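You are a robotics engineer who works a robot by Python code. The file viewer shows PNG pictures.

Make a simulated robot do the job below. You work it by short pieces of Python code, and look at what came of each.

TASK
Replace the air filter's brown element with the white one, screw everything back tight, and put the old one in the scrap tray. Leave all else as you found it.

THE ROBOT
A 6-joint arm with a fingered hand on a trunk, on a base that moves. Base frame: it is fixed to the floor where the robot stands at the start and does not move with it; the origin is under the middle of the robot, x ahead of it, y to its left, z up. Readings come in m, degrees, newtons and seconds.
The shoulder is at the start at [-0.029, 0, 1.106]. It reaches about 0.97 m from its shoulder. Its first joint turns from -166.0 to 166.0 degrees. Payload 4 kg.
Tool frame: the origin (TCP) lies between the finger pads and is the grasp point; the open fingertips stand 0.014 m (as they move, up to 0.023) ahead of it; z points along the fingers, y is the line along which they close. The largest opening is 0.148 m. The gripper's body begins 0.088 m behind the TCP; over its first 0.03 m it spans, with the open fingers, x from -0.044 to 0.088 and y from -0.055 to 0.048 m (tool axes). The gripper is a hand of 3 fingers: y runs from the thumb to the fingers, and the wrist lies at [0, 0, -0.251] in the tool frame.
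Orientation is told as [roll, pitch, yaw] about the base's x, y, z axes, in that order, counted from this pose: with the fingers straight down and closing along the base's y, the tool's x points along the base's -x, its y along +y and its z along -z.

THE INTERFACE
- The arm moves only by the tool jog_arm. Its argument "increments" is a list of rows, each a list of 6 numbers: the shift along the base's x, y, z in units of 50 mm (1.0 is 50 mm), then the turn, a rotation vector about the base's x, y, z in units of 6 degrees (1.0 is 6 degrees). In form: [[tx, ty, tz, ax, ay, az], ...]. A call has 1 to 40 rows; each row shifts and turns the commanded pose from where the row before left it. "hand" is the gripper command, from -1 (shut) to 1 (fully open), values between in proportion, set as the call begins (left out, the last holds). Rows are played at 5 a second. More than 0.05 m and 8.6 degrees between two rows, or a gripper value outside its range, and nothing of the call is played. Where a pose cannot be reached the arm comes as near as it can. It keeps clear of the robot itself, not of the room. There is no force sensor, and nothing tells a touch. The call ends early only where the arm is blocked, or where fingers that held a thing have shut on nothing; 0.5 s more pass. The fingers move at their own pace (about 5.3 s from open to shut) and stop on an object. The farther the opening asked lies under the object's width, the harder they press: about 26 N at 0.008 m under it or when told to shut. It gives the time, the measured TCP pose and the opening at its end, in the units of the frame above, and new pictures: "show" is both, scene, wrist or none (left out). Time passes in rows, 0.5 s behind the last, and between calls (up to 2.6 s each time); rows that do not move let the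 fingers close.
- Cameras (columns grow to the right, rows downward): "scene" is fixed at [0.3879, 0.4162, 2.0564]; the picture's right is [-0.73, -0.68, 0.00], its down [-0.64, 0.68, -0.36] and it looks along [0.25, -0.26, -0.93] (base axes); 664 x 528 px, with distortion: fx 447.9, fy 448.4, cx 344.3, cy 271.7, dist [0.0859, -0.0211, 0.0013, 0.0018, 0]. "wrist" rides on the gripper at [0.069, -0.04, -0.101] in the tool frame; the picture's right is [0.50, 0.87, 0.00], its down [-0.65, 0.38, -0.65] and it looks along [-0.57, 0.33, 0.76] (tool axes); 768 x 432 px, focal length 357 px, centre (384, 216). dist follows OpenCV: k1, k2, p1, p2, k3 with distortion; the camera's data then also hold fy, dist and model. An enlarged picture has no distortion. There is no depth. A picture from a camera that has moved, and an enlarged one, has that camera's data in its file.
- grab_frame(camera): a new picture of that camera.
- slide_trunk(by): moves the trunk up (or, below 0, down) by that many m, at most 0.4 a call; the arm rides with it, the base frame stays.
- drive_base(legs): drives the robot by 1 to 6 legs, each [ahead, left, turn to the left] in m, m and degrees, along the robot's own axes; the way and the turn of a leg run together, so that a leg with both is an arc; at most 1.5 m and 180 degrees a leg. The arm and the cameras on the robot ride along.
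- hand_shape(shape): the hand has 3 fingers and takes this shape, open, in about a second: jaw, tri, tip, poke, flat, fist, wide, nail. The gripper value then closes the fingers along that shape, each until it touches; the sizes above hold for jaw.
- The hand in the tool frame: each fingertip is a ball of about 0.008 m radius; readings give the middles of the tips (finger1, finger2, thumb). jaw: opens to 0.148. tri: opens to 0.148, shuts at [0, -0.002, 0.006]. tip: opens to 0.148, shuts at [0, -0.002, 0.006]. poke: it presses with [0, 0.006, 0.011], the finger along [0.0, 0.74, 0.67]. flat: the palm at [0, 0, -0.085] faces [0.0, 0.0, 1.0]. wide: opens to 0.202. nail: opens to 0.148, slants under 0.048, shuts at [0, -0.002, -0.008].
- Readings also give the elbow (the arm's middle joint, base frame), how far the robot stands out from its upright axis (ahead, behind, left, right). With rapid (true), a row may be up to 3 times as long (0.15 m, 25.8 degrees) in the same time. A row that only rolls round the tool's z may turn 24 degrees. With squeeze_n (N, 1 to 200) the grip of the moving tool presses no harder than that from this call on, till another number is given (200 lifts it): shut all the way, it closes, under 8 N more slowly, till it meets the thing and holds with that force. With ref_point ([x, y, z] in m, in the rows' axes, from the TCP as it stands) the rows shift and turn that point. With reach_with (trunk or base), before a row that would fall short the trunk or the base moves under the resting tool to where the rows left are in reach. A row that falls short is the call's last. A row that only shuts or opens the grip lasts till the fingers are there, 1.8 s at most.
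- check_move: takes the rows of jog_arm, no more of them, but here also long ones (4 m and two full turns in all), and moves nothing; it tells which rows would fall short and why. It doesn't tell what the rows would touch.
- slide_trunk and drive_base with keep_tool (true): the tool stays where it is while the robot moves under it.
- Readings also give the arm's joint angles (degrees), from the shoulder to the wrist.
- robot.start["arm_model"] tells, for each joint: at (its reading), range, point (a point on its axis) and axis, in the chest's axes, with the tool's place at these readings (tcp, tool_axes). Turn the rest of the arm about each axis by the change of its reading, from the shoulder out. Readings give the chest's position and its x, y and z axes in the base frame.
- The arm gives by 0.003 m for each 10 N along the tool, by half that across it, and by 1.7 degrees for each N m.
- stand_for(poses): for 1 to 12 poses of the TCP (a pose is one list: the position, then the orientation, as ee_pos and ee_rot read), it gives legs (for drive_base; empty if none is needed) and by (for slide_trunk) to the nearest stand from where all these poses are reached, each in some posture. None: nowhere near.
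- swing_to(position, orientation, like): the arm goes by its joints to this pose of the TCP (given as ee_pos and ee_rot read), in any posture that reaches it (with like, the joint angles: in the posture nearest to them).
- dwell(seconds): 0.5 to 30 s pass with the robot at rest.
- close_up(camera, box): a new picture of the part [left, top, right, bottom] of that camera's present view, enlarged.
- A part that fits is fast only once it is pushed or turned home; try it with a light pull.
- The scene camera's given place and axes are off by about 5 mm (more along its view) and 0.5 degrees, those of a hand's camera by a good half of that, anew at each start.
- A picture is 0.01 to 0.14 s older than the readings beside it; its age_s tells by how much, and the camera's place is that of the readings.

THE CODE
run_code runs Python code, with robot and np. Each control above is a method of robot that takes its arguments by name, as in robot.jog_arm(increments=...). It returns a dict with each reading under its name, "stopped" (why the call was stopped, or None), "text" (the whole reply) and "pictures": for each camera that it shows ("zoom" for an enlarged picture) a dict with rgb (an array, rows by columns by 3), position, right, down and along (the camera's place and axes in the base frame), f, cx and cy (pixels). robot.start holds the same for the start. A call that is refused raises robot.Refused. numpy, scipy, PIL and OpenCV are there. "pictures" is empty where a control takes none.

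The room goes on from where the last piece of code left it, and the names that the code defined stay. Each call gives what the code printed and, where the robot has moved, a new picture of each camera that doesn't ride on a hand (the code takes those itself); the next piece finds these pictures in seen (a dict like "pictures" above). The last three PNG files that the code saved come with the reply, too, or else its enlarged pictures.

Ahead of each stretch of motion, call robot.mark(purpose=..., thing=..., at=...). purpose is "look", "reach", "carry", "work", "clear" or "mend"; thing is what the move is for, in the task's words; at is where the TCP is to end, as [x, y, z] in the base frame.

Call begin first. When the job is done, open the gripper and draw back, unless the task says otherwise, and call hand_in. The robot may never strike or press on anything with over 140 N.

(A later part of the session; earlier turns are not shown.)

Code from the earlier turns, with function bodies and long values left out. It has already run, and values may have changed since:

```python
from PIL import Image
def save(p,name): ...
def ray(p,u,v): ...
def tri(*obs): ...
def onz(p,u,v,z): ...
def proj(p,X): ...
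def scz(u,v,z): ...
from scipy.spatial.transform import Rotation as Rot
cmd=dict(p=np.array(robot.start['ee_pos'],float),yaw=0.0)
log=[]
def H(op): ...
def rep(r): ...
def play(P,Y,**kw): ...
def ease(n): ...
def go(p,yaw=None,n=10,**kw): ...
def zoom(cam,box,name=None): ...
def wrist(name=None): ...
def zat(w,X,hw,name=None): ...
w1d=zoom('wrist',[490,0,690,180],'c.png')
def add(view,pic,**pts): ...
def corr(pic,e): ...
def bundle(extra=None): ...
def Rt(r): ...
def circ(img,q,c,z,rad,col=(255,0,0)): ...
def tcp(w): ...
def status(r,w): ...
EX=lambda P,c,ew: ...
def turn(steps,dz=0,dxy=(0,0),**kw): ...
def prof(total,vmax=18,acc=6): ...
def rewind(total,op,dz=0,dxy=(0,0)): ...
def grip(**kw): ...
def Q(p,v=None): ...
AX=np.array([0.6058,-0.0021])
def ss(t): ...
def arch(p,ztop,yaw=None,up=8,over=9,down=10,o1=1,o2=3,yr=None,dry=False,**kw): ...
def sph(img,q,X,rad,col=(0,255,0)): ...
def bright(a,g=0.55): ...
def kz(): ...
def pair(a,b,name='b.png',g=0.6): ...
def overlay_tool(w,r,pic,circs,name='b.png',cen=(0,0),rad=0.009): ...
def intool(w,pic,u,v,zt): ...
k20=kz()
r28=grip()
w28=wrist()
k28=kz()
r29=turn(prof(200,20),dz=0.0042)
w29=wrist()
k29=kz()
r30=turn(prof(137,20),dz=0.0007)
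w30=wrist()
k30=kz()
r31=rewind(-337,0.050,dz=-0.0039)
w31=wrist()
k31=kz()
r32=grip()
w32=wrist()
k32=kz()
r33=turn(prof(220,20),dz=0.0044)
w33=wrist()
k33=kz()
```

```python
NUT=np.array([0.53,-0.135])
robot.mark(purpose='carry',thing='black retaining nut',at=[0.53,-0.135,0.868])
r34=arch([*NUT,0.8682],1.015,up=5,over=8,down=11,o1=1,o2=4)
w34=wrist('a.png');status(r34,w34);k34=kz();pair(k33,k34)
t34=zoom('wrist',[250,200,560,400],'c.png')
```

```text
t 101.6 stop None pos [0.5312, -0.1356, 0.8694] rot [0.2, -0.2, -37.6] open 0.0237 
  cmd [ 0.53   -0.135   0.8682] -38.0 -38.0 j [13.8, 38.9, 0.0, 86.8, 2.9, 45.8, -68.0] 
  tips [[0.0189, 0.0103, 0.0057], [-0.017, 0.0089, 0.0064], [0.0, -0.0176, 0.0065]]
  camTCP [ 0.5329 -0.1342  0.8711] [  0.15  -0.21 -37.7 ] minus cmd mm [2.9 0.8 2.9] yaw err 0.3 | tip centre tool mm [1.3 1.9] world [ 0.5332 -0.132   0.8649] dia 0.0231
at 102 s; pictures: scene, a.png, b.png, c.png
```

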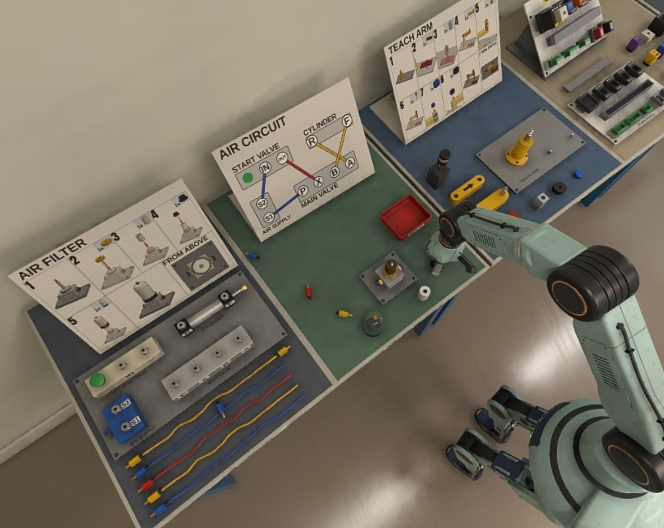

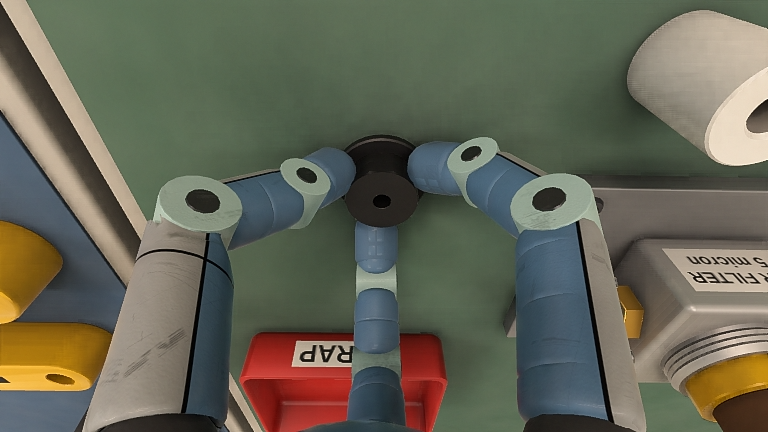

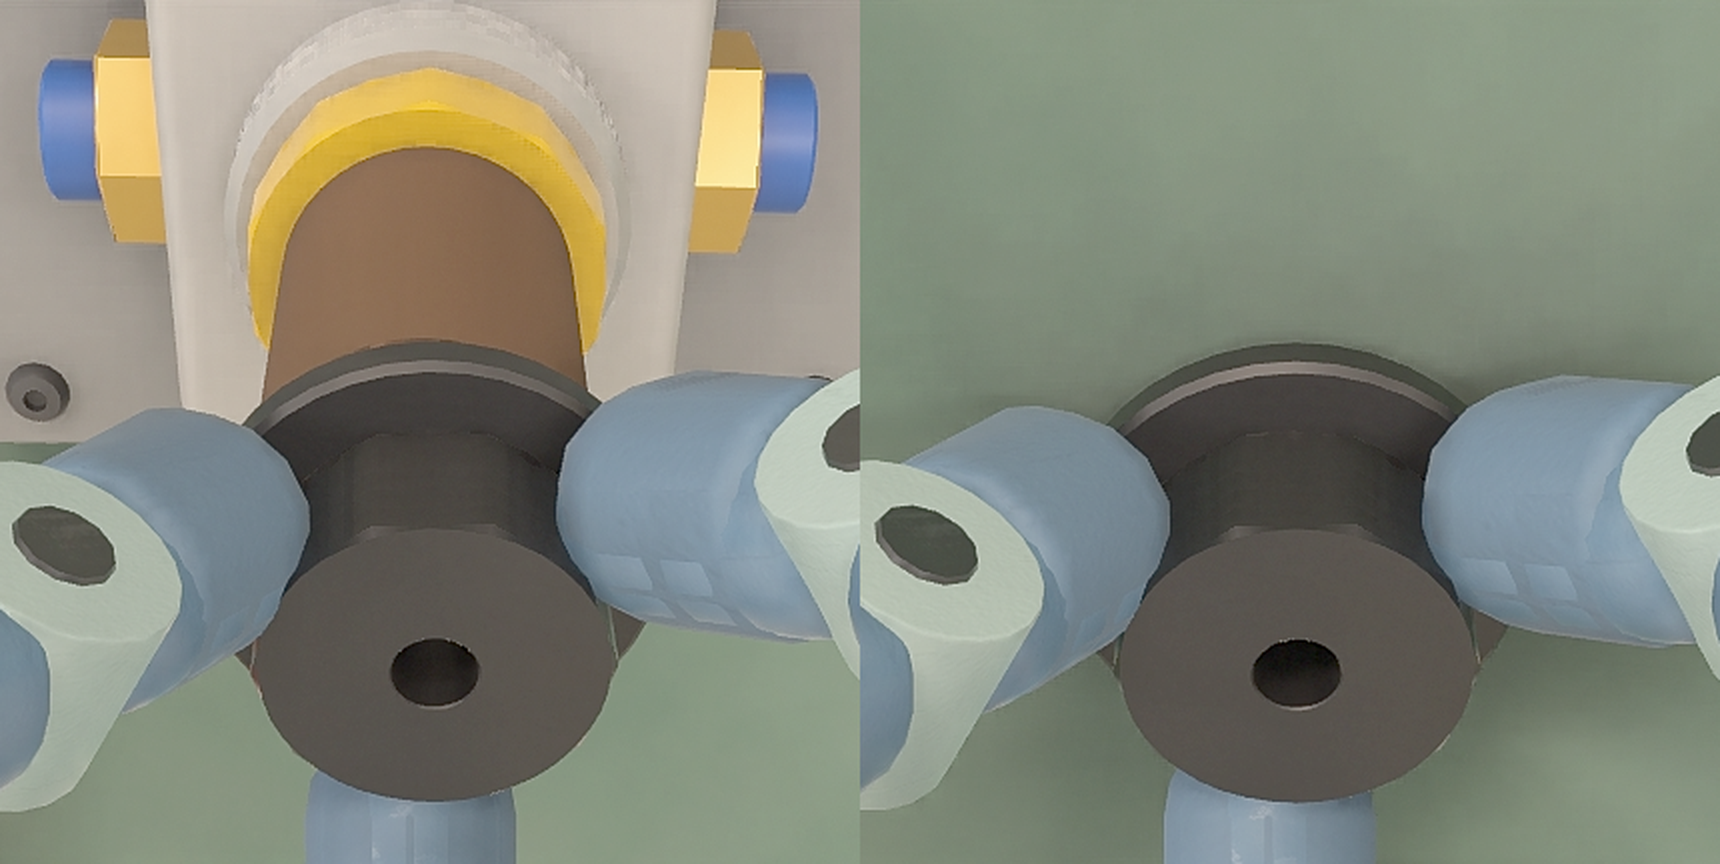

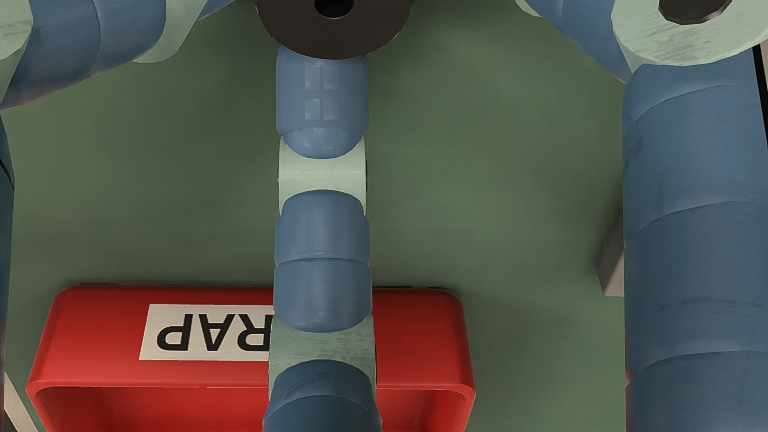

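```python
robot.mark(purpose='clear',thing='black retaining nut',at=[0.53,-0.135,0.868])
r35=play([cmd['p']],[cmd['yaw']],hand=H(0.054))
w35=wrist();status(r35,w35);k35=kz();pair(k34,k35,'c.png')
robot.mark(purpose='reach',thing='brown element',at=[AX[0],AX[1],0.952])
r36=arch([0.6051,-0.0019,0.951],1.0,up=9,over=8,down=6,o1=4,o2=2)
w36=wrist('a.png');status(r36,w36);e36=zoom('wrist',[290,110,470,270]);Image.fromarray(bright(e36['rgb'],.7)).resize((1536,864),Image.LANCZOS).save('b.png')
print('tray foot',onz(Q(t34),62,287,0.85),onz(Q(t34),462,290,0.85))
for z in (0.875,0.88,0.885): print('rim',z,onz(Q(t34),28,383,z),onz(Q(t34),476,389,z), onz(Q(w1d),195,212,z),onz(Q(w1d),470,22,z),onz(Q(w1d),320,412,z))
```

```text
t 102.8 stop None pos [0.5304, -0.1362, 0.8682] rot [0.0, -0.1, -37.7] open 0.0548 
  cmd [ 0.53   -0.135   0.8682] -38.0 -38.0 j [13.8, 39.0, 0.0, 86.8, 2.8, 45.8, -67.9] 
  tips [[0.0301, 0.0184, 0.006], [-0.0305, 0.0182, 0.0057], [-0.0006, -0.0351, 0.0061]]
  camTCP [ 0.5317 -0.1348  0.8684] [  0.01  -0.13 -37.73] minus cmd mm [1.7 0.2 0.2] yaw err 0.27 | tip centre tool mm [-0.1  0.2] world [ 0.5319 -0.1347  0.8624] dia 0.0546
t 106.5 stop None pos [0.605, -0.0011, 0.9505] rot [0.0, -0.1, -37.7] open 0.0546 
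  cmd [ 0.6051 -0.0019  0.951 ] -38.0 -38.0 j [0.2, 40.7, 0.0, 67.2, 0.0, 63.4, -52.5] 
  tips [[0.0301, 0.0184, 0.006], [-0.0298, 0.0188, 0.0057], [-0.0006, -0.0351, 0.0061]]
  camTCP [ 0.6078 -0.0012  0.9508] [ -0.     0.02 -37.63] minus cmd mm [ 2.7  0.7 -0.2] yaw err 0.37 | tip centre tool mm [0.  0.1] world [ 0.6078 -0.0011  0.9448] dia 0.0544
tray foot [ 0.6414 -0.2281  0.85  ] [ 0.6602 -0.1119  0.85  ]
rim 0.875 [ 0.6477 -0.2334  0.875 ] [ 0.6698 -0.1114  0.875 ] [ 0.655  -0.1154  0.875 ] [ 0.7514 -0.1332  0.875 ] [ 0.6351 -0.2311  0.875 ]
rim 0.88 [ 0.6376 -0.2276  0.88  ] [ 0.6585 -0.1119  0.88  ] [ 0.6553 -0.1128  0.88  ] [ 0.7502 -0.1303  0.88  ] [ 0.6357 -0.2266  0.88  ]
rim 0.885 [ 0.6274 -0.2218  0.885 ] [ 0.6473 -0.1123  0.885 ] [ 0.6556 -0.1101  0.885 ] [ 0.749  -0.1274  0.885 ] [ 0.6364 -0.2222  0.885 ]
at 107 s; pictures: scene, c.png, a.png, b.png
```

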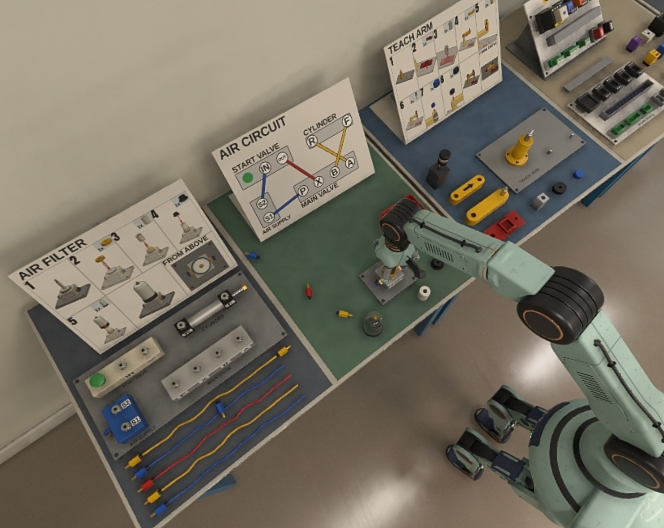

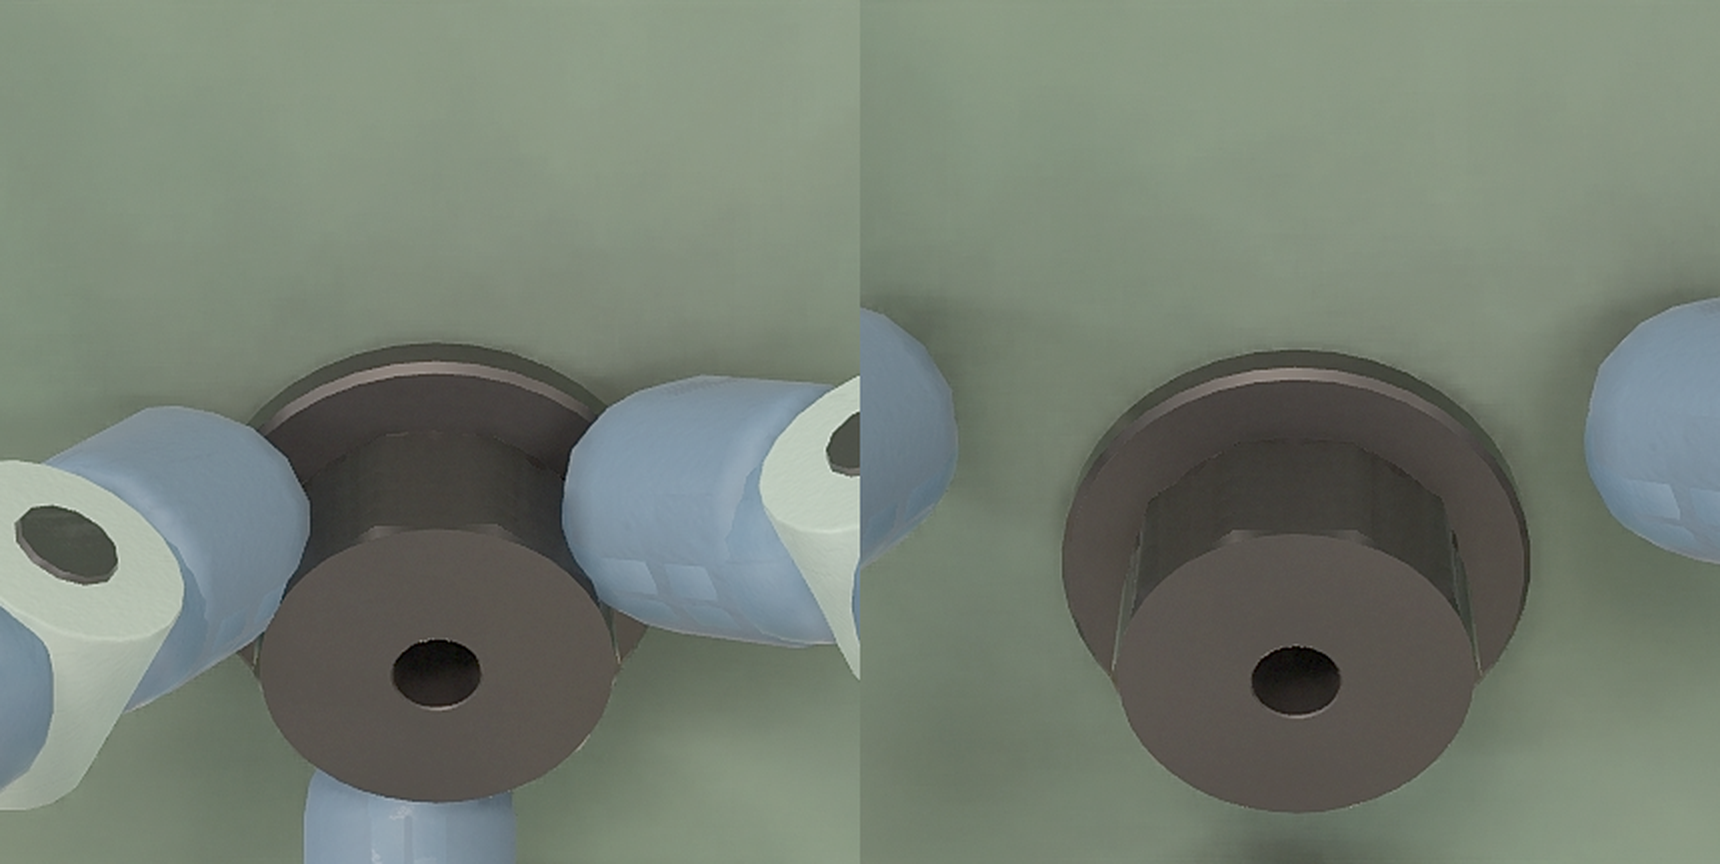

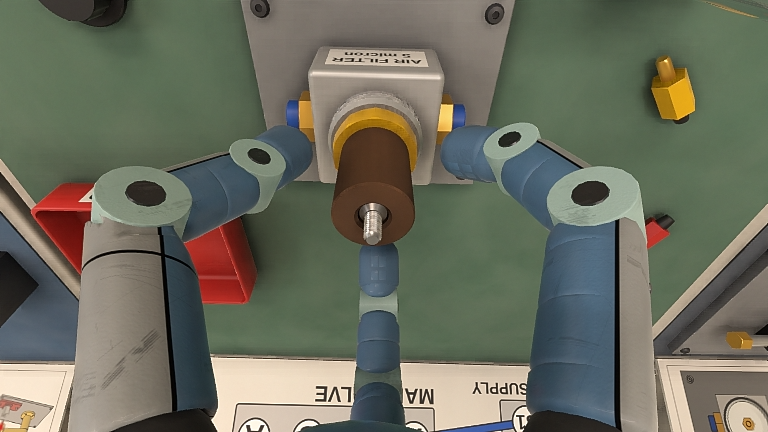

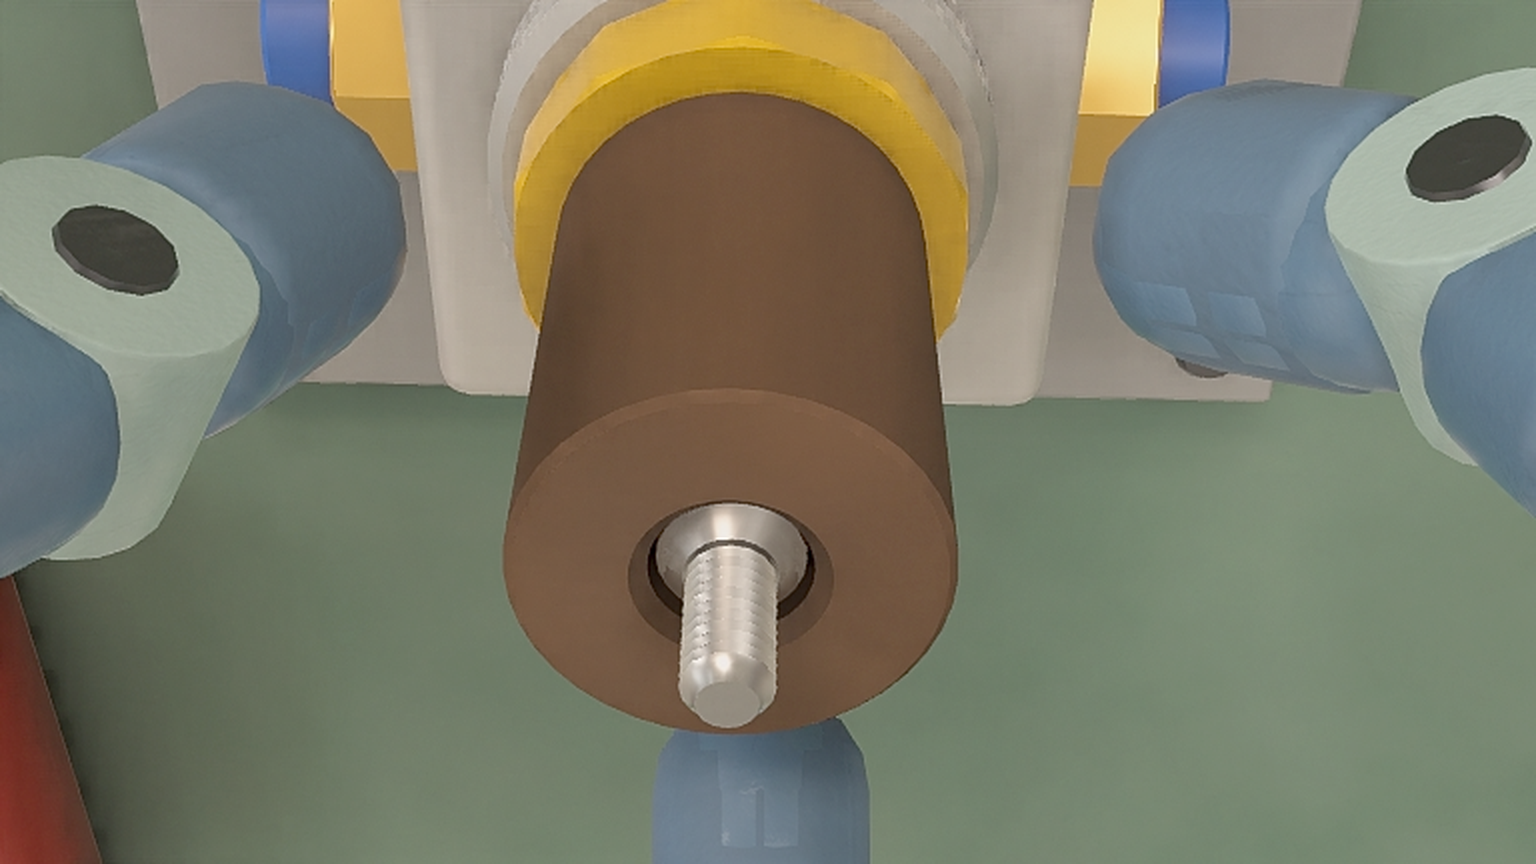

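```python
for tx,ty in [(0.695,-0.178),(0.685,-0.165),(0.68,-0.155)]:
    d=np.array([tx,ty,0.95])-np.array([0.6051,-0.0019,1.015])
    print(tx,ty,robot.check_move(increments=[[0,0,0.064/.05,0,0,0],[*(d/.05),0,0,0],[0,0,-0.064/.05,0,0,0]])['text'])
for z in (0.957,0.958,0.959): print(z,onz(Q(e36),731/2,572/2,z))
for z in (0.968,0.969,0.970,0.971): print(z,onz(Q(e36),728/2,704/2,z))
s36=zoom('wrist',[230,0,530,168],'a.png')
```

```text
0.695 -0.178 would fall short: row 2, 3 (row 2: the arm is stretched; short by 0.051 m and 0.0 degrees; no clear posture reaches the last pose from here; it does with the base 0.1 m ahead and 0.0 to the left; it does with the tool turned by [4.0, -30.0, 0.0] degrees about the base axes; with reach_with the robot looks for a place from which the rows are in reach)
fingertips at the last pose, as now bent (base frame): [[0.683, -0.146, 0.879], [0.73, -0.183, 0.879], [0.674, -0.206, 0.879]]
0.685 -0.165 would fall short: row 2, 3 (row 2: the arm is stretched; short by 0.029 m and 0.0 degrees; the last pose is in reach with the trunk moved by 0.05 m; with reach_with the robot looks for a place from which the rows are in reach)
fingertips at the last pose, as now bent (base frame): [[0.673, -0.133, 0.879], [0.72, -0.17, 0.879], [0.664, -0.193, 0.879]]
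0.68 -0.155 would fall short: row 2, 3 (row 2: the arm is stretched; short by 0.016 m and 0.0 degrees; the last pose is in reach with the trunk moved by 0.05 m; with reach_with the robot looks for a place from which the rows are in reach)
fingertips at the last pose, as now bent (base frame): [[0.668, -0.123, 0.879], [0.715, -0.16, 0.879], [0.659, -0.183, 0.879]]
0.957 [ 0.6062 -0.0021  0.957 ]
0.958 [ 0.6053 -0.0019  0.958 ]
0.959 [ 0.6045 -0.0018  0.959 ]
0.968 [ 0.6074 -0.0022  0.968 ]
0.969 [ 0.6064 -0.0021  0.969 ]
0.97 [ 0.6054 -0.0019  0.97  ]
0.971 [ 0.6045 -0.0017  0.971 ]
at 107 s; pictures: scene, a.png
```

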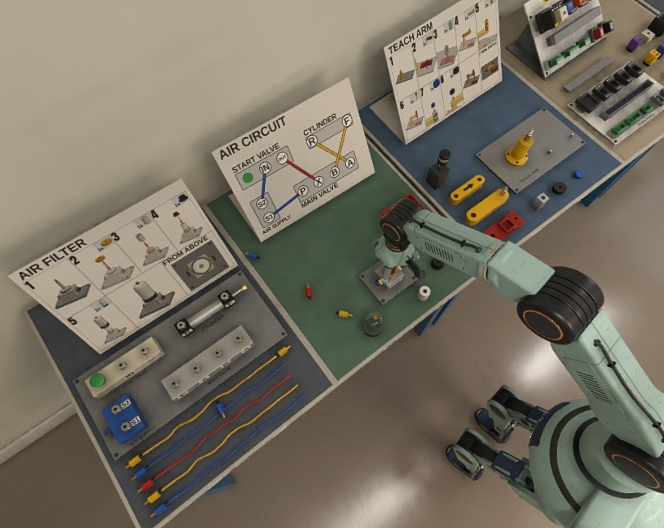

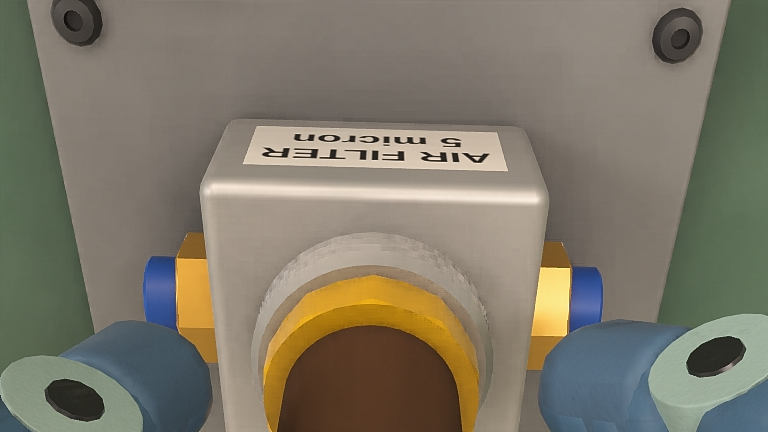

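```python
cmd['tilt']=0.0
TAX=np.array([-0.23,-0.973,0])
def RR(yaw,tilt): return Rot.from_rotvec(TAX/np.linalg.norm(TAX)*np.radians(tilt))*Rot.from_euler('z',yaw,degrees=True)
def mkrows(P,Y,T,p0=None):
    P=np.vstack([cmd['p'] if p0 is None else p0,P]);Y=np.r_[cmd['yaw'],Y];T=np.r_[cmd['tilt'],T]
    return [[*((P[i+1]-P[i])/0.05).tolist(),*(np.degrees((RR(Y[i+1],T[i+1])*RR(Y[i],T[i]).inv()).as_rotvec())/6).tolist()] for i in range(len(Y)-1)]
def playT(P,Y,T,**kw):
    r=robot.jog_arm(increments=mkrows(P,Y,T),**kw)
    cmd['p']=np.array(P[-1]).copy();cmd['yaw']=float(Y[-1]);cmd['tilt']=float(T[-1]);log.append((cmd['p'].copy(),cmd['yaw'],r));rep(r)
    if r['stopped']: print(r['text'])
    return r
def archpath(p,ztop,yaw,tilt,up,over,down,o1,o2):
    p=np.array(p,float);p0=cmd['p']
    a=max(up-o1,0);b=a+over-o2;n=max(b+down,a+over);k=np.arange(1,n+1);s=ss((k-a)/over)
    xy=p0[:2]+np.outer(s,p[:2]-p0[:2]);z=p0[2]+(ztop-p0[2])*ss(k/up)+(p[2]-ztop)*ss((k-b)/down)
    return np.c_[xy,z],cmd['yaw']+(yaw-cmd['yaw'])*np.clip((k-a)/(n-a-2),0,1),cmd['tilt']+(tilt-cmd['tilt'])*s
for tl in (7,9,11,13):
    pa=archpath([0.686,-0.172,0.893],1.022,-38,tl,8,9,11,1,5)
    print(tl,robot.check_move(increments=mkrows(*pa))['text'])
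print(np.c_[pa[0],pa[2]].round(3))
add('w36',s36,sNM=(77,20),sNP=(680,38));ew,es,ev,P=bundle(EX)
```

```text
7 every row is in reach
fingertips at the last pose, as now bent (base frame): [[0.675, -0.14, 0.884], [0.722, -0.177, 0.89], [0.666, -0.2, 0.884]]
9 every row is in reach
fingertips at the last pose, as now bent (base frame): [[0.675, -0.14, 0.883], [0.722, -0.177, 0.892], [0.666, -0.2, 0.884]]
11 every row is in reach
fingertips at the last pose, as now bent (base frame): [[0.675, -0.14, 0.882], [0.722, -0.177, 0.893], [0.667, -0.2, 0.884]]
13 every row is in reach
fingertips at the last pose, as now bent (base frame): [[0.676, -0.14, 0.882], [0.722, -0.177, 0.894], [0.667, -0.2, 0.883]]
[[ 0.605 -0.002  0.954  0.   ]
 [ 0.605 -0.002  0.962  0.   ]
 [ 0.605 -0.002  0.973  0.   ]
 [ 0.605 -0.002  0.986  0.   ]
 [ 0.605 -0.002  1.     0.   ]
 [ 0.605 -0.002  1.011  0.   ]
 [ 0.605 -0.002  1.019  0.   ]
 [ 0.608 -0.008  1.022  0.446]
 [ 0.615 -0.023  1.022  1.641]
 [ 0.626 -0.046  1.022  3.37 ]
 [ 0.639 -0.073  1.022  5.421]
 [ 0.652 -0.101  1.019  7.579]
 [ 0.665 -0.128  1.011  9.63 ]
 [ 0.676 -0.151  0.998 11.359]
 [ 0.683 -0.166  0.983 12.554]
 [ 0.686 -0.172  0.966 13.   ]
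 [ 0.686 -0.172  0.949 13.   ]
 [ 0.686 -0.172  0.932 13.   ]
 [ 0.686 -0.172  0.917 13.   ]
 [ 0.686 -0.172  0.904 13.   ]
 [ 0.686 -0.172  0.896 13.   ]
 [ 0.686 -0.172  0.893 13.   ]]
cost 17.15225795449507 ew [ 2.3 -3.3 -3.1] [0.09 0.15 0.3 ] +- [0.4 1.9 2.1] es [ 0.5  1.7 -0.8] [ 0.24  0.09 -0.19]
nip [ 0.6059 -0.0019  1.0032] [0.2 0.3 2.8]
sFM [ 0.6423 -0.0648  0.8614] [0.4 0.4 3. ]
sFP [0.6602 0.0459 0.8613] [0.4 0.4 3. ]
sNM [ 0.5515 -0.0498  0.8615] [0.3 0.3 3. ]
sNP [0.5697 0.0607 0.8614] [0.3 0.3 3. ]
white [ 0.5001 -0.0308  0.8893] [0.4 0.3 2.9]
plate centre [ 0.6059 -0.002   0.8614]
w0 [-0.  -0.1 -0. ] [ 0.02 -0.01 -0.02]
w1 [ 0.1 -0.   0.1] [ 0.01  0.04 -0.02]
w2 [ 0.5 -0.4 -0. ] [ 0.02  0.05 -0.01]
w3 [-0.5  0.4 -0.1] [-0.04 -0.04 -0.01]
w36 [-0.2 -0.1 -0.5] [ 0.03 -0.02 -0.02]
w5 [ 0.3 -0.1  0.3] [-0.01  0.02  0.08]
w6 [-0.1  0.2  0.2] [-0.03 -0.02  0.  ]
at 107 s; pictures: scene
```

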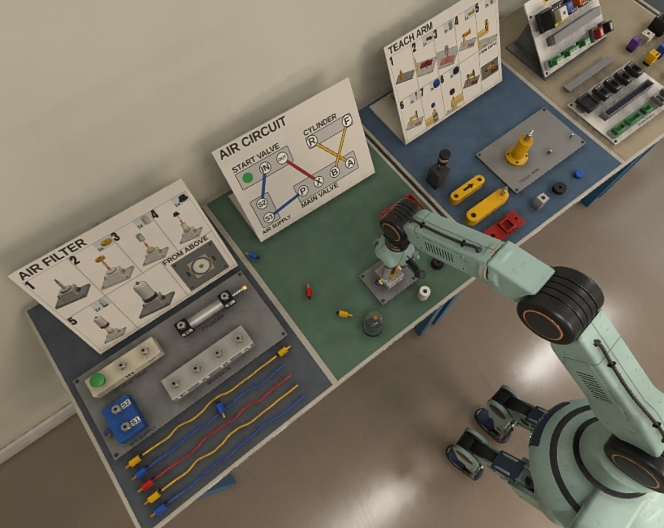

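```python
BOXE=[290,80,470,270]
def ez(): return zoom('wrist',BOXE)
e36b=ez()
tgt=np.array([0.6046,-0.0023,0.9537])
r37=play([tgt]*6,[cmd['yaw']]*6,hand=-1,squeeze_n=9)
w37=wrist();status(r37,w37);e37=ez();pair(e36b,e37,g=0.75)
```

```text
t 108.2 stop None pos [0.6051, -0.0034, 0.9529] rot [0.0, -0.1, -37.7] open 0.0255 
  cmd [ 0.6046 -0.0023  0.9537] -38.0 -38.0 j [0.2, 40.4, 0.0, 67.4, 0.0, 63.5, -52.6] 
  tips [[0.0181, 0.0116, 0.0045], [-0.0174, 0.0103, 0.0057], [0.0002, -0.0192, 0.006]]
  camTCP [ 0.6062 -0.0032  0.954 ] [ -0.05  -0.07 -37.68] minus cmd mm [ 1.6 -0.9  0.3] yaw err 0.32 | tip centre tool mm [0.7 1.1] world [ 0.6063 -0.0019  0.9486] dia 0.0246
at 108 s; pictures: scene, b.png
```

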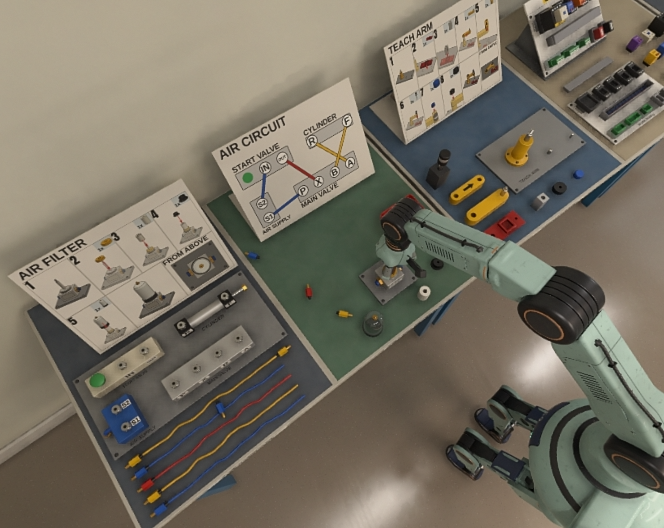

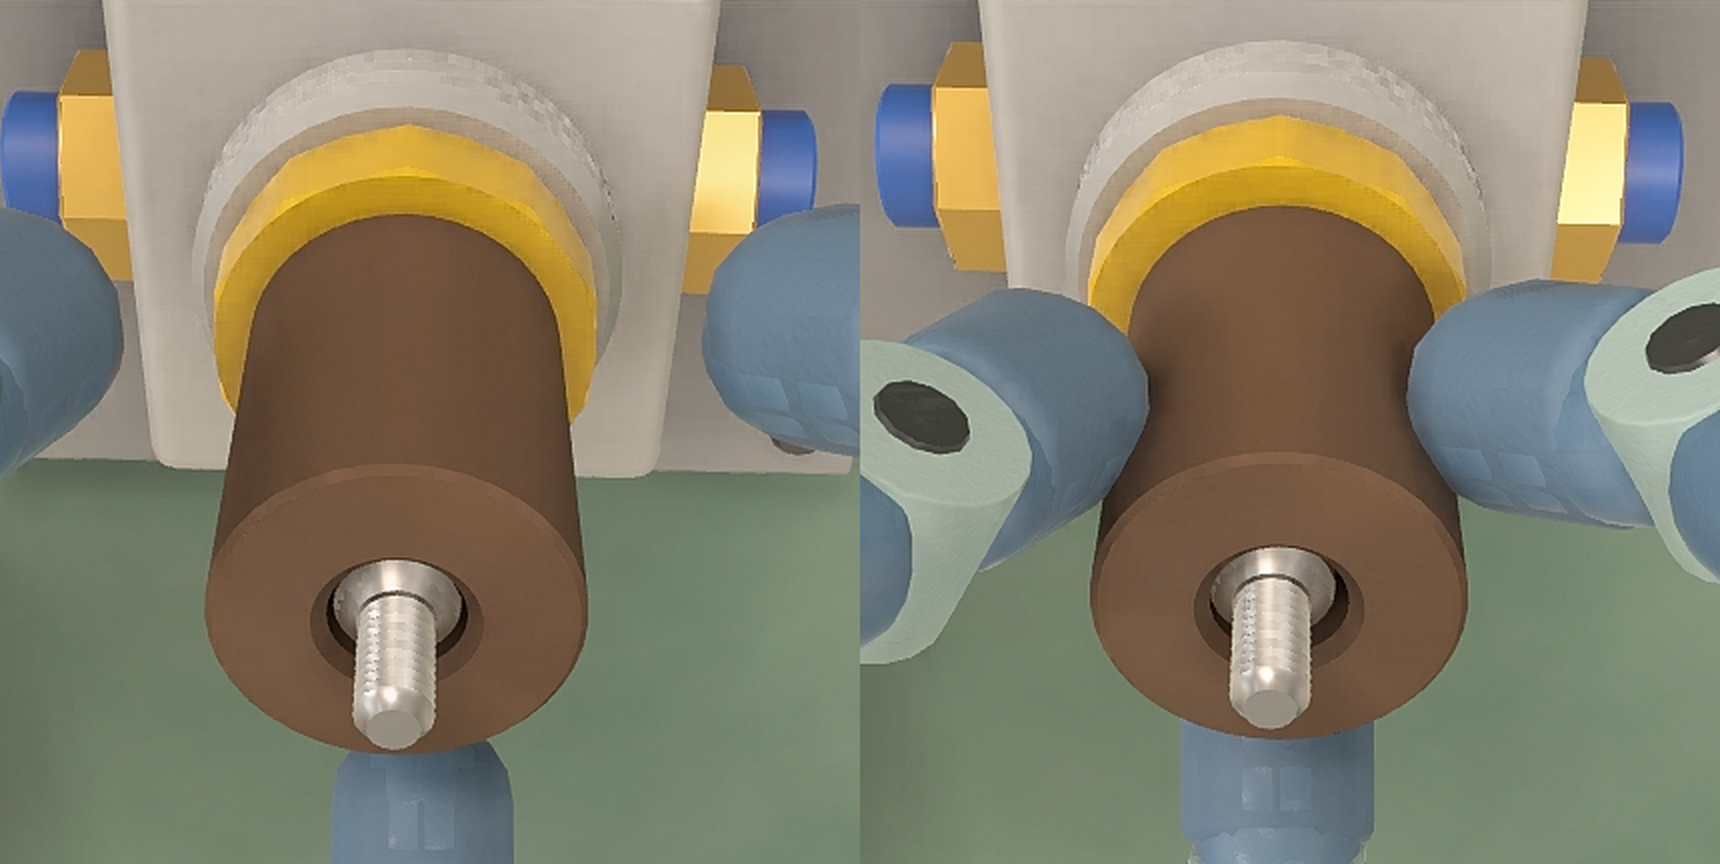

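```python
robot.mark(purpose='carry',thing='brown element',at=[0.686,-0.172,0.891])
r38=go([0.6046,-0.0023,1.02],None,9)
w38=wrist('a.png');status(r38,w38);e38=ez();pair(e37,e38,g=0.75)
```

```text
t 110.3 stop None pos [0.6051, -0.0024, 1.0194] rot [0.1, -0.2, -37.7] open 0.0264 
  cmd [ 0.6046 -0.0023  1.02  ] -38.0 -38.0 j [0.2, 36.9, 0.0, 62.8, 0.0, 71.6, -52.6] 
  tips [[0.0177, 0.0098, 0.0046], [-0.0176, 0.0099, 0.0052], [-0.0005, -0.0193, 0.0058]]
  camTCP [ 0.6065 -0.0016  1.0202] [ -0.03  -0.08 -37.67] minus cmd mm [1.9 0.7 0.2] yaw err 0.33 | tip centre tool mm [0.  0.6] world [ 0.6068 -0.0011  1.015 ] dia 0.0238
at 110 s; pictures: scene, a.png, b.png
```

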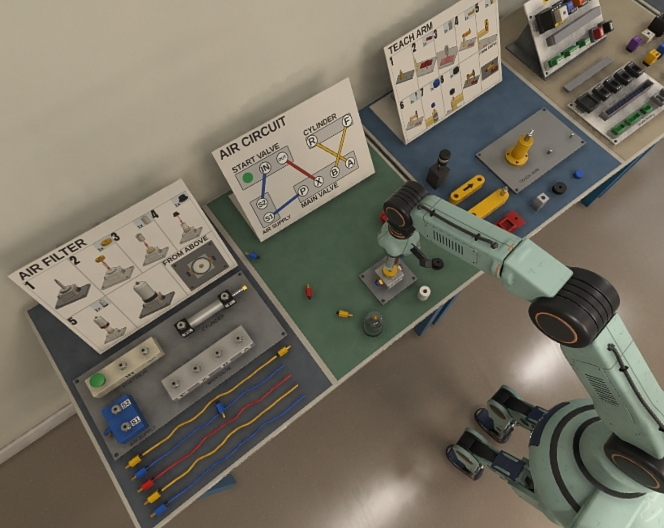

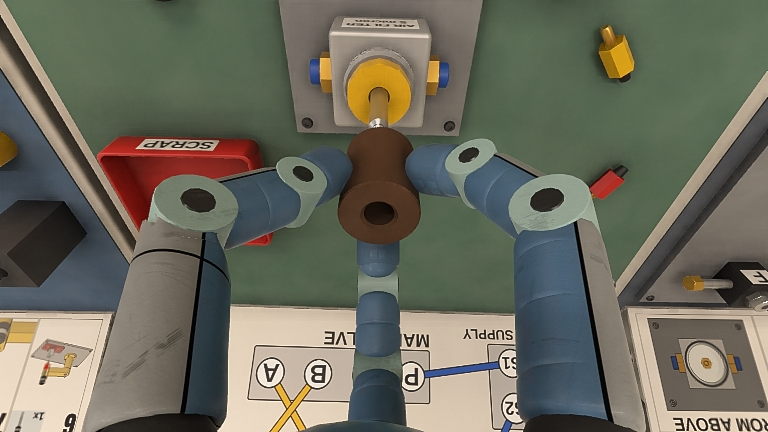

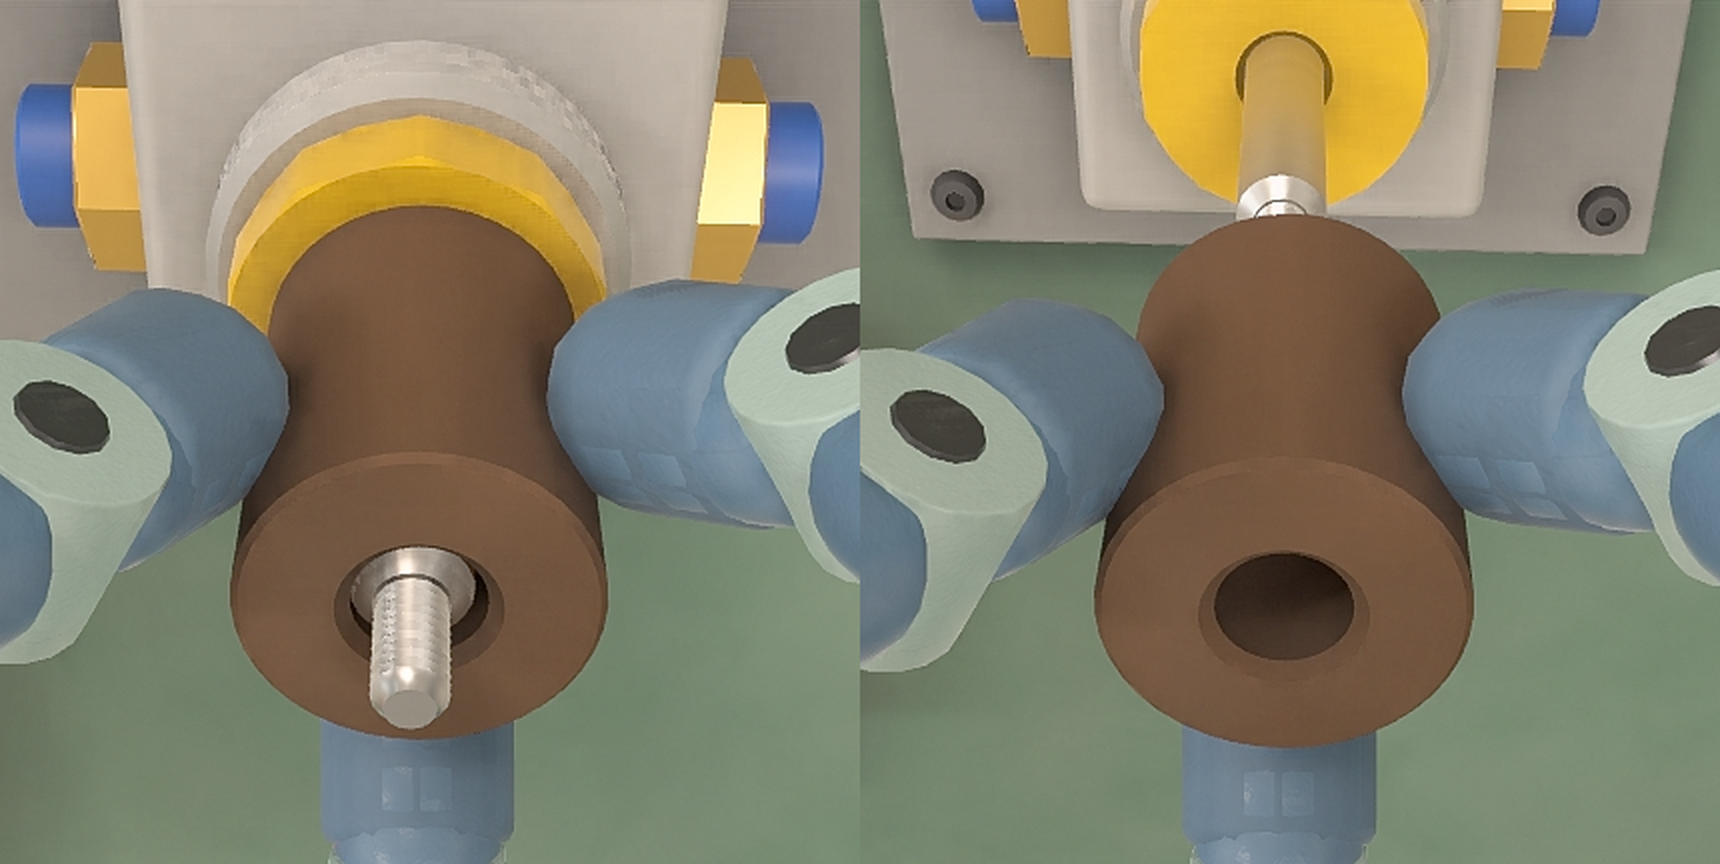

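```python
s38=zoom('wrist',[280,30,480,142])
pa=archpath([0.686,-0.172,0.8905],1.02,-38,9,1,8,11,1,5)
print(robot.check_move(increments=mkrows(*pa))['text'])
r39=playT(*pa)
w39=wrist('a.png');status(r39,w39);e39=ez();pair(e38,e39,g=0.75)
zoom('scene',[355,170,455,260],'c.png');
```

```text
every row is in reach
fingertips at the last pose, as now bent (base frame): [[0.679, -0.154, 0.883], [0.707, -0.176, 0.888], [0.676, -0.188, 0.882]]
t 113.4 stop None pos [0.6864, -0.1727, 0.8903] rot [3.7, -7.9, -37.7] open 0.0256 
  cmd [ 0.686  -0.172   0.8905] -38.0 -38.0 j [13.8, 58.6, 0.0, 42.5, 2.4, 61.8, -66.9] 
  tips [[0.0183, 0.0112, 0.0049], [-0.018, 0.01, 0.006], [-0.0005, -0.0193, 0.0058]]
  camTCP [ 0.6878 -0.1726  0.892 ] [  3.64  -7.88 -37.81] minus cmd mm [ 1.8 -0.6  1.5] yaw err 0.19 | tip centre tool mm [0.5 1.2] world [ 0.6889 -0.1716  0.8865] dia 0.0249
at 113 s; pictures: scene, a.png, b.png, c.png
```

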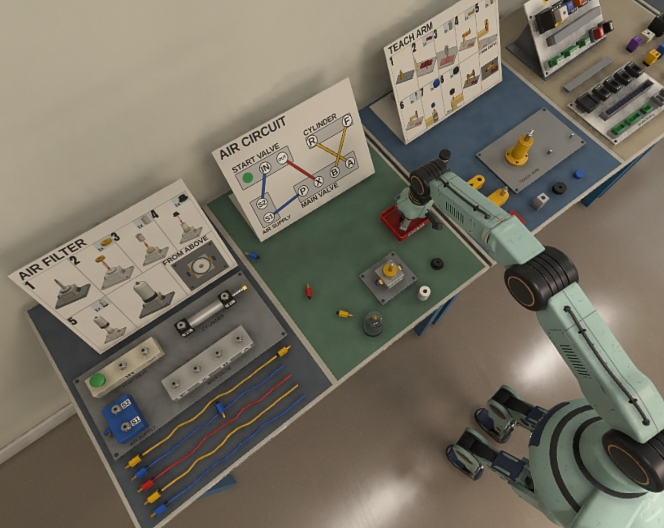

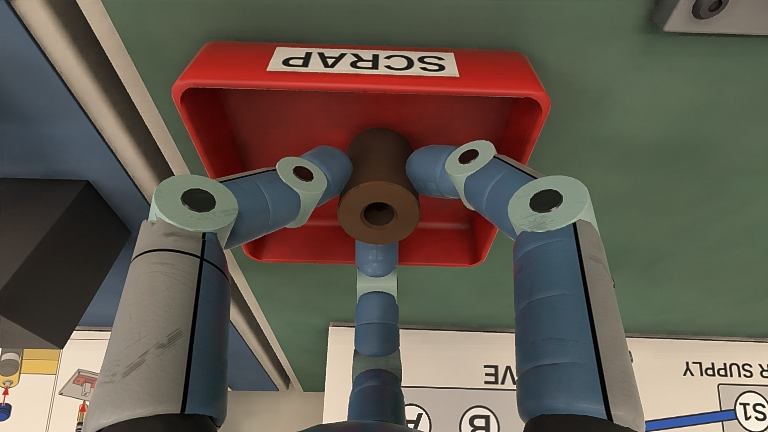

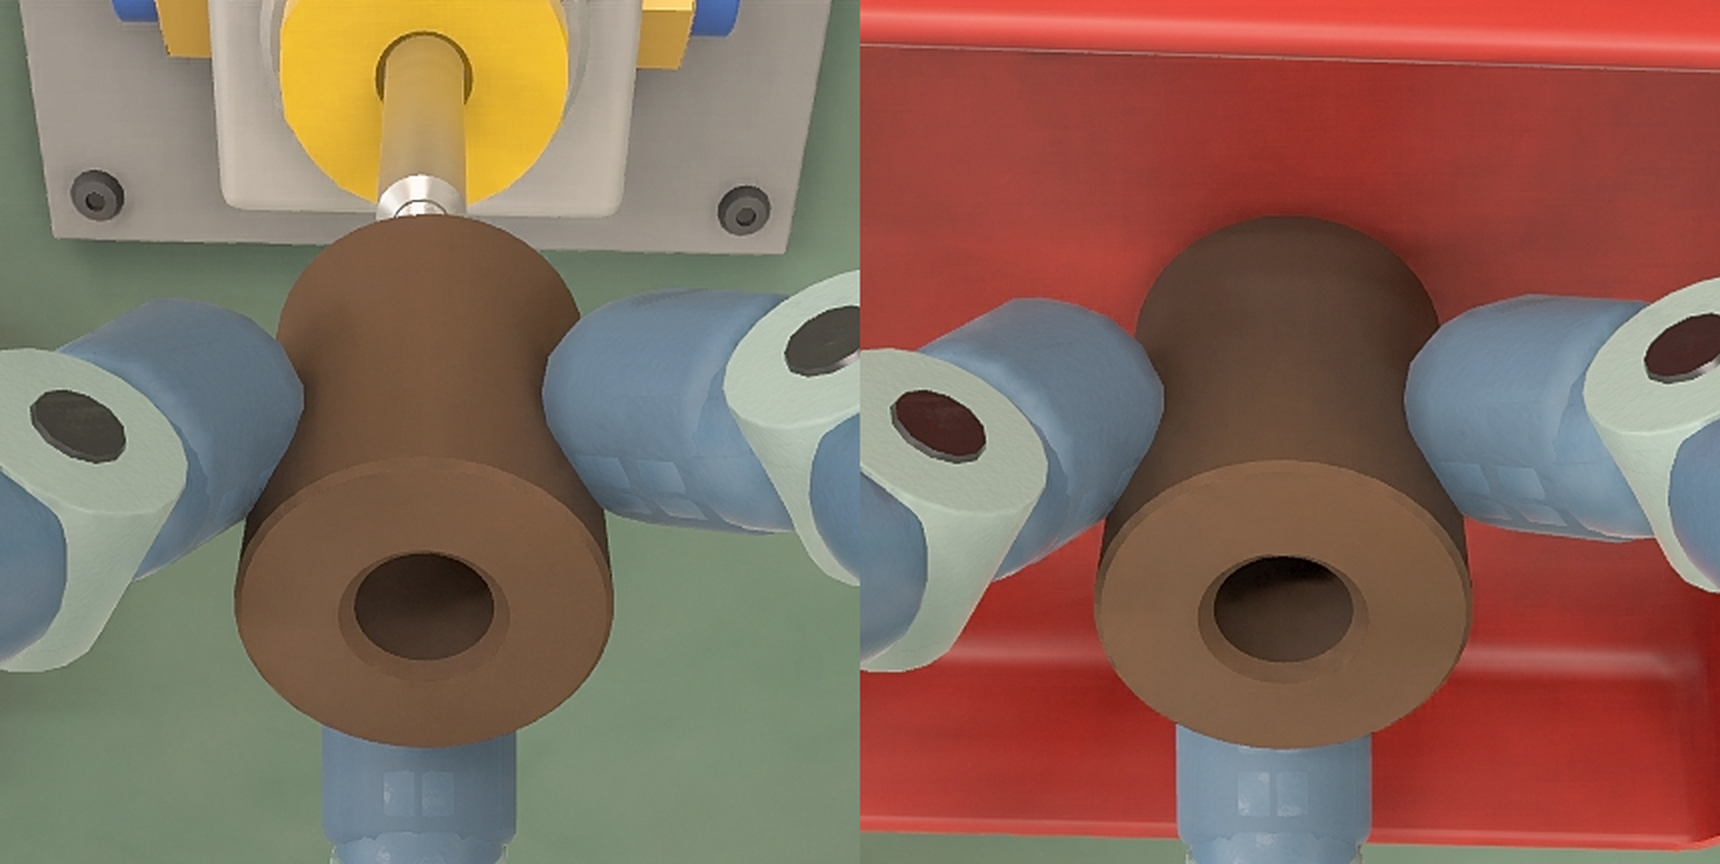

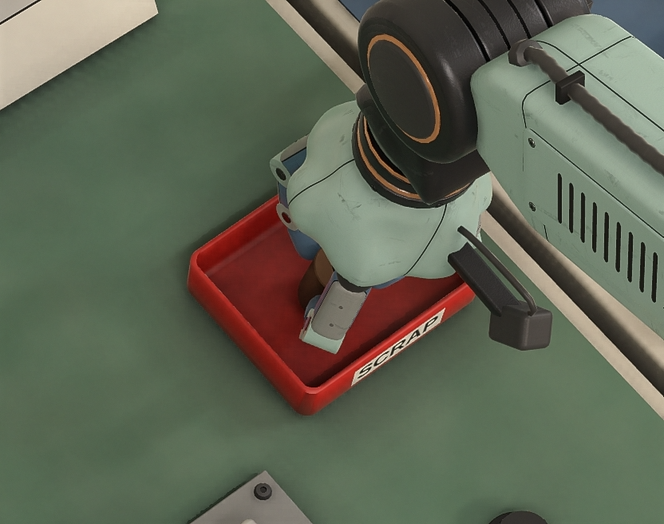

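```python
robot.mark(purpose='clear',thing='brown element',at=[0.686,-0.172,0.891])
r40=playT([cmd['p']],[cmd['yaw']],[cmd['tilt']],hand=H(0.050))
w40=wrist('c.png');status(r40,w40)
WH=P['white'].copy()
pa=archpath([WH[0]-0.0005,WH[1]+0.0002,0.8848],0.975,30,0,7,10,8,4,3)
print(np.c_[pa[0],pa[1],pa[2]].round(3))
t=robot.check_move(increments=mkrows(*pa))['text'];print(t)
if t.startswith('every'):
    robot.mark(purpose='reach',thing='white element',at=[WH[0],WH[1],0.885])
    r41=playT(*pa)
    w41=wrist('a.png');status(r41,w41);e41=ez();pair(e37,e41,g=0.85)
```

```text
t 114.6 stop None pos [0.6864, -0.1728, 0.8905] rot [3.7, -8.0, -37.7] open 0.0503 
  cmd [ 0.686  -0.172   0.8905] -38.0 -38.0 j [13.8, 58.6, 0.0, 42.6, 2.4, 61.8, -66.9] 
  tips [[0.0286, 0.0161, 0.0057], [-0.0293, 0.0154, 0.0066], [0.0002, -0.0331, 0.0058]]
  camTCP [ 0.6878 -0.1727  0.8924] [  3.66  -7.91 -37.82] minus cmd mm [ 1.8 -0.7  1.9] yaw err 0.18 | tip centre tool mm [-0.2 -0.1] world [ 0.6888 -0.173   0.8864] dia 0.05
[[  0.686  -0.172   0.895 -38.      9.   ]
 [  0.686  -0.172   0.907 -38.      9.   ]
 [  0.686  -0.172   0.924 -38.      9.   ]
 [  0.681  -0.168   0.942 -32.769   8.748]
 [  0.667  -0.157   0.958 -27.538   8.064]
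 [  0.646  -0.141   0.97  -22.308   7.056]
 [  0.62   -0.122   0.975 -17.077   5.832]
 [  0.593  -0.101   0.975 -11.846   4.5  ]
 [  0.565  -0.08    0.975  -6.615   3.168]
 [  0.54   -0.061   0.975  -1.385   1.944]
 [  0.519  -0.045   0.971   3.846   0.936]
 [  0.505  -0.035   0.961   9.077   0.252]
 [  0.5    -0.031   0.946  14.308   0.   ]
 [  0.5    -0.031   0.93   19.538   0.   ]
 [  0.5    -0.031   0.913  24.769   0.   ]
 [  0.5    -0.031   0.899  30.      0.   ]
 [  0.5    -0.031   0.889  30.      0.   ]
 [  0.5    -0.031   0.885  30.      0.   ]]
every row is in reach
fingertips at the last pose, as now bent (base frame): [[0.467, -0.032, 0.878], [0.517, -0.003, 0.878], [0.516, -0.06, 0.878]]
t 118.6 stop None pos [0.5001, -0.031, 0.8829] rot [-0.1, 0.2, 30.3] open 0.0503 
  cmd [ 0.4996 -0.0306  0.8848] 30.0 30.0 j [3.4, 31.9, 0.0, 97.8, 0.5, 41.9, -123.9] 
  tips [[0.0286, 0.0161, 0.0057], [-0.0293, 0.0154, 0.0066], [0.0002, -0.0331, 0.0058]]
  camTCP [ 0.5017 -0.0314  0.8839] [-0.06  0.25 30.21] minus cmd mm [ 2.2 -0.8 -0.9] yaw err 0.21 | tip centre tool mm [-0.2 -0.1] world [ 0.5019 -0.0314  0.8778] dia 0.05
at 119 s; pictures: scene, c.png, a.png, b.png
```

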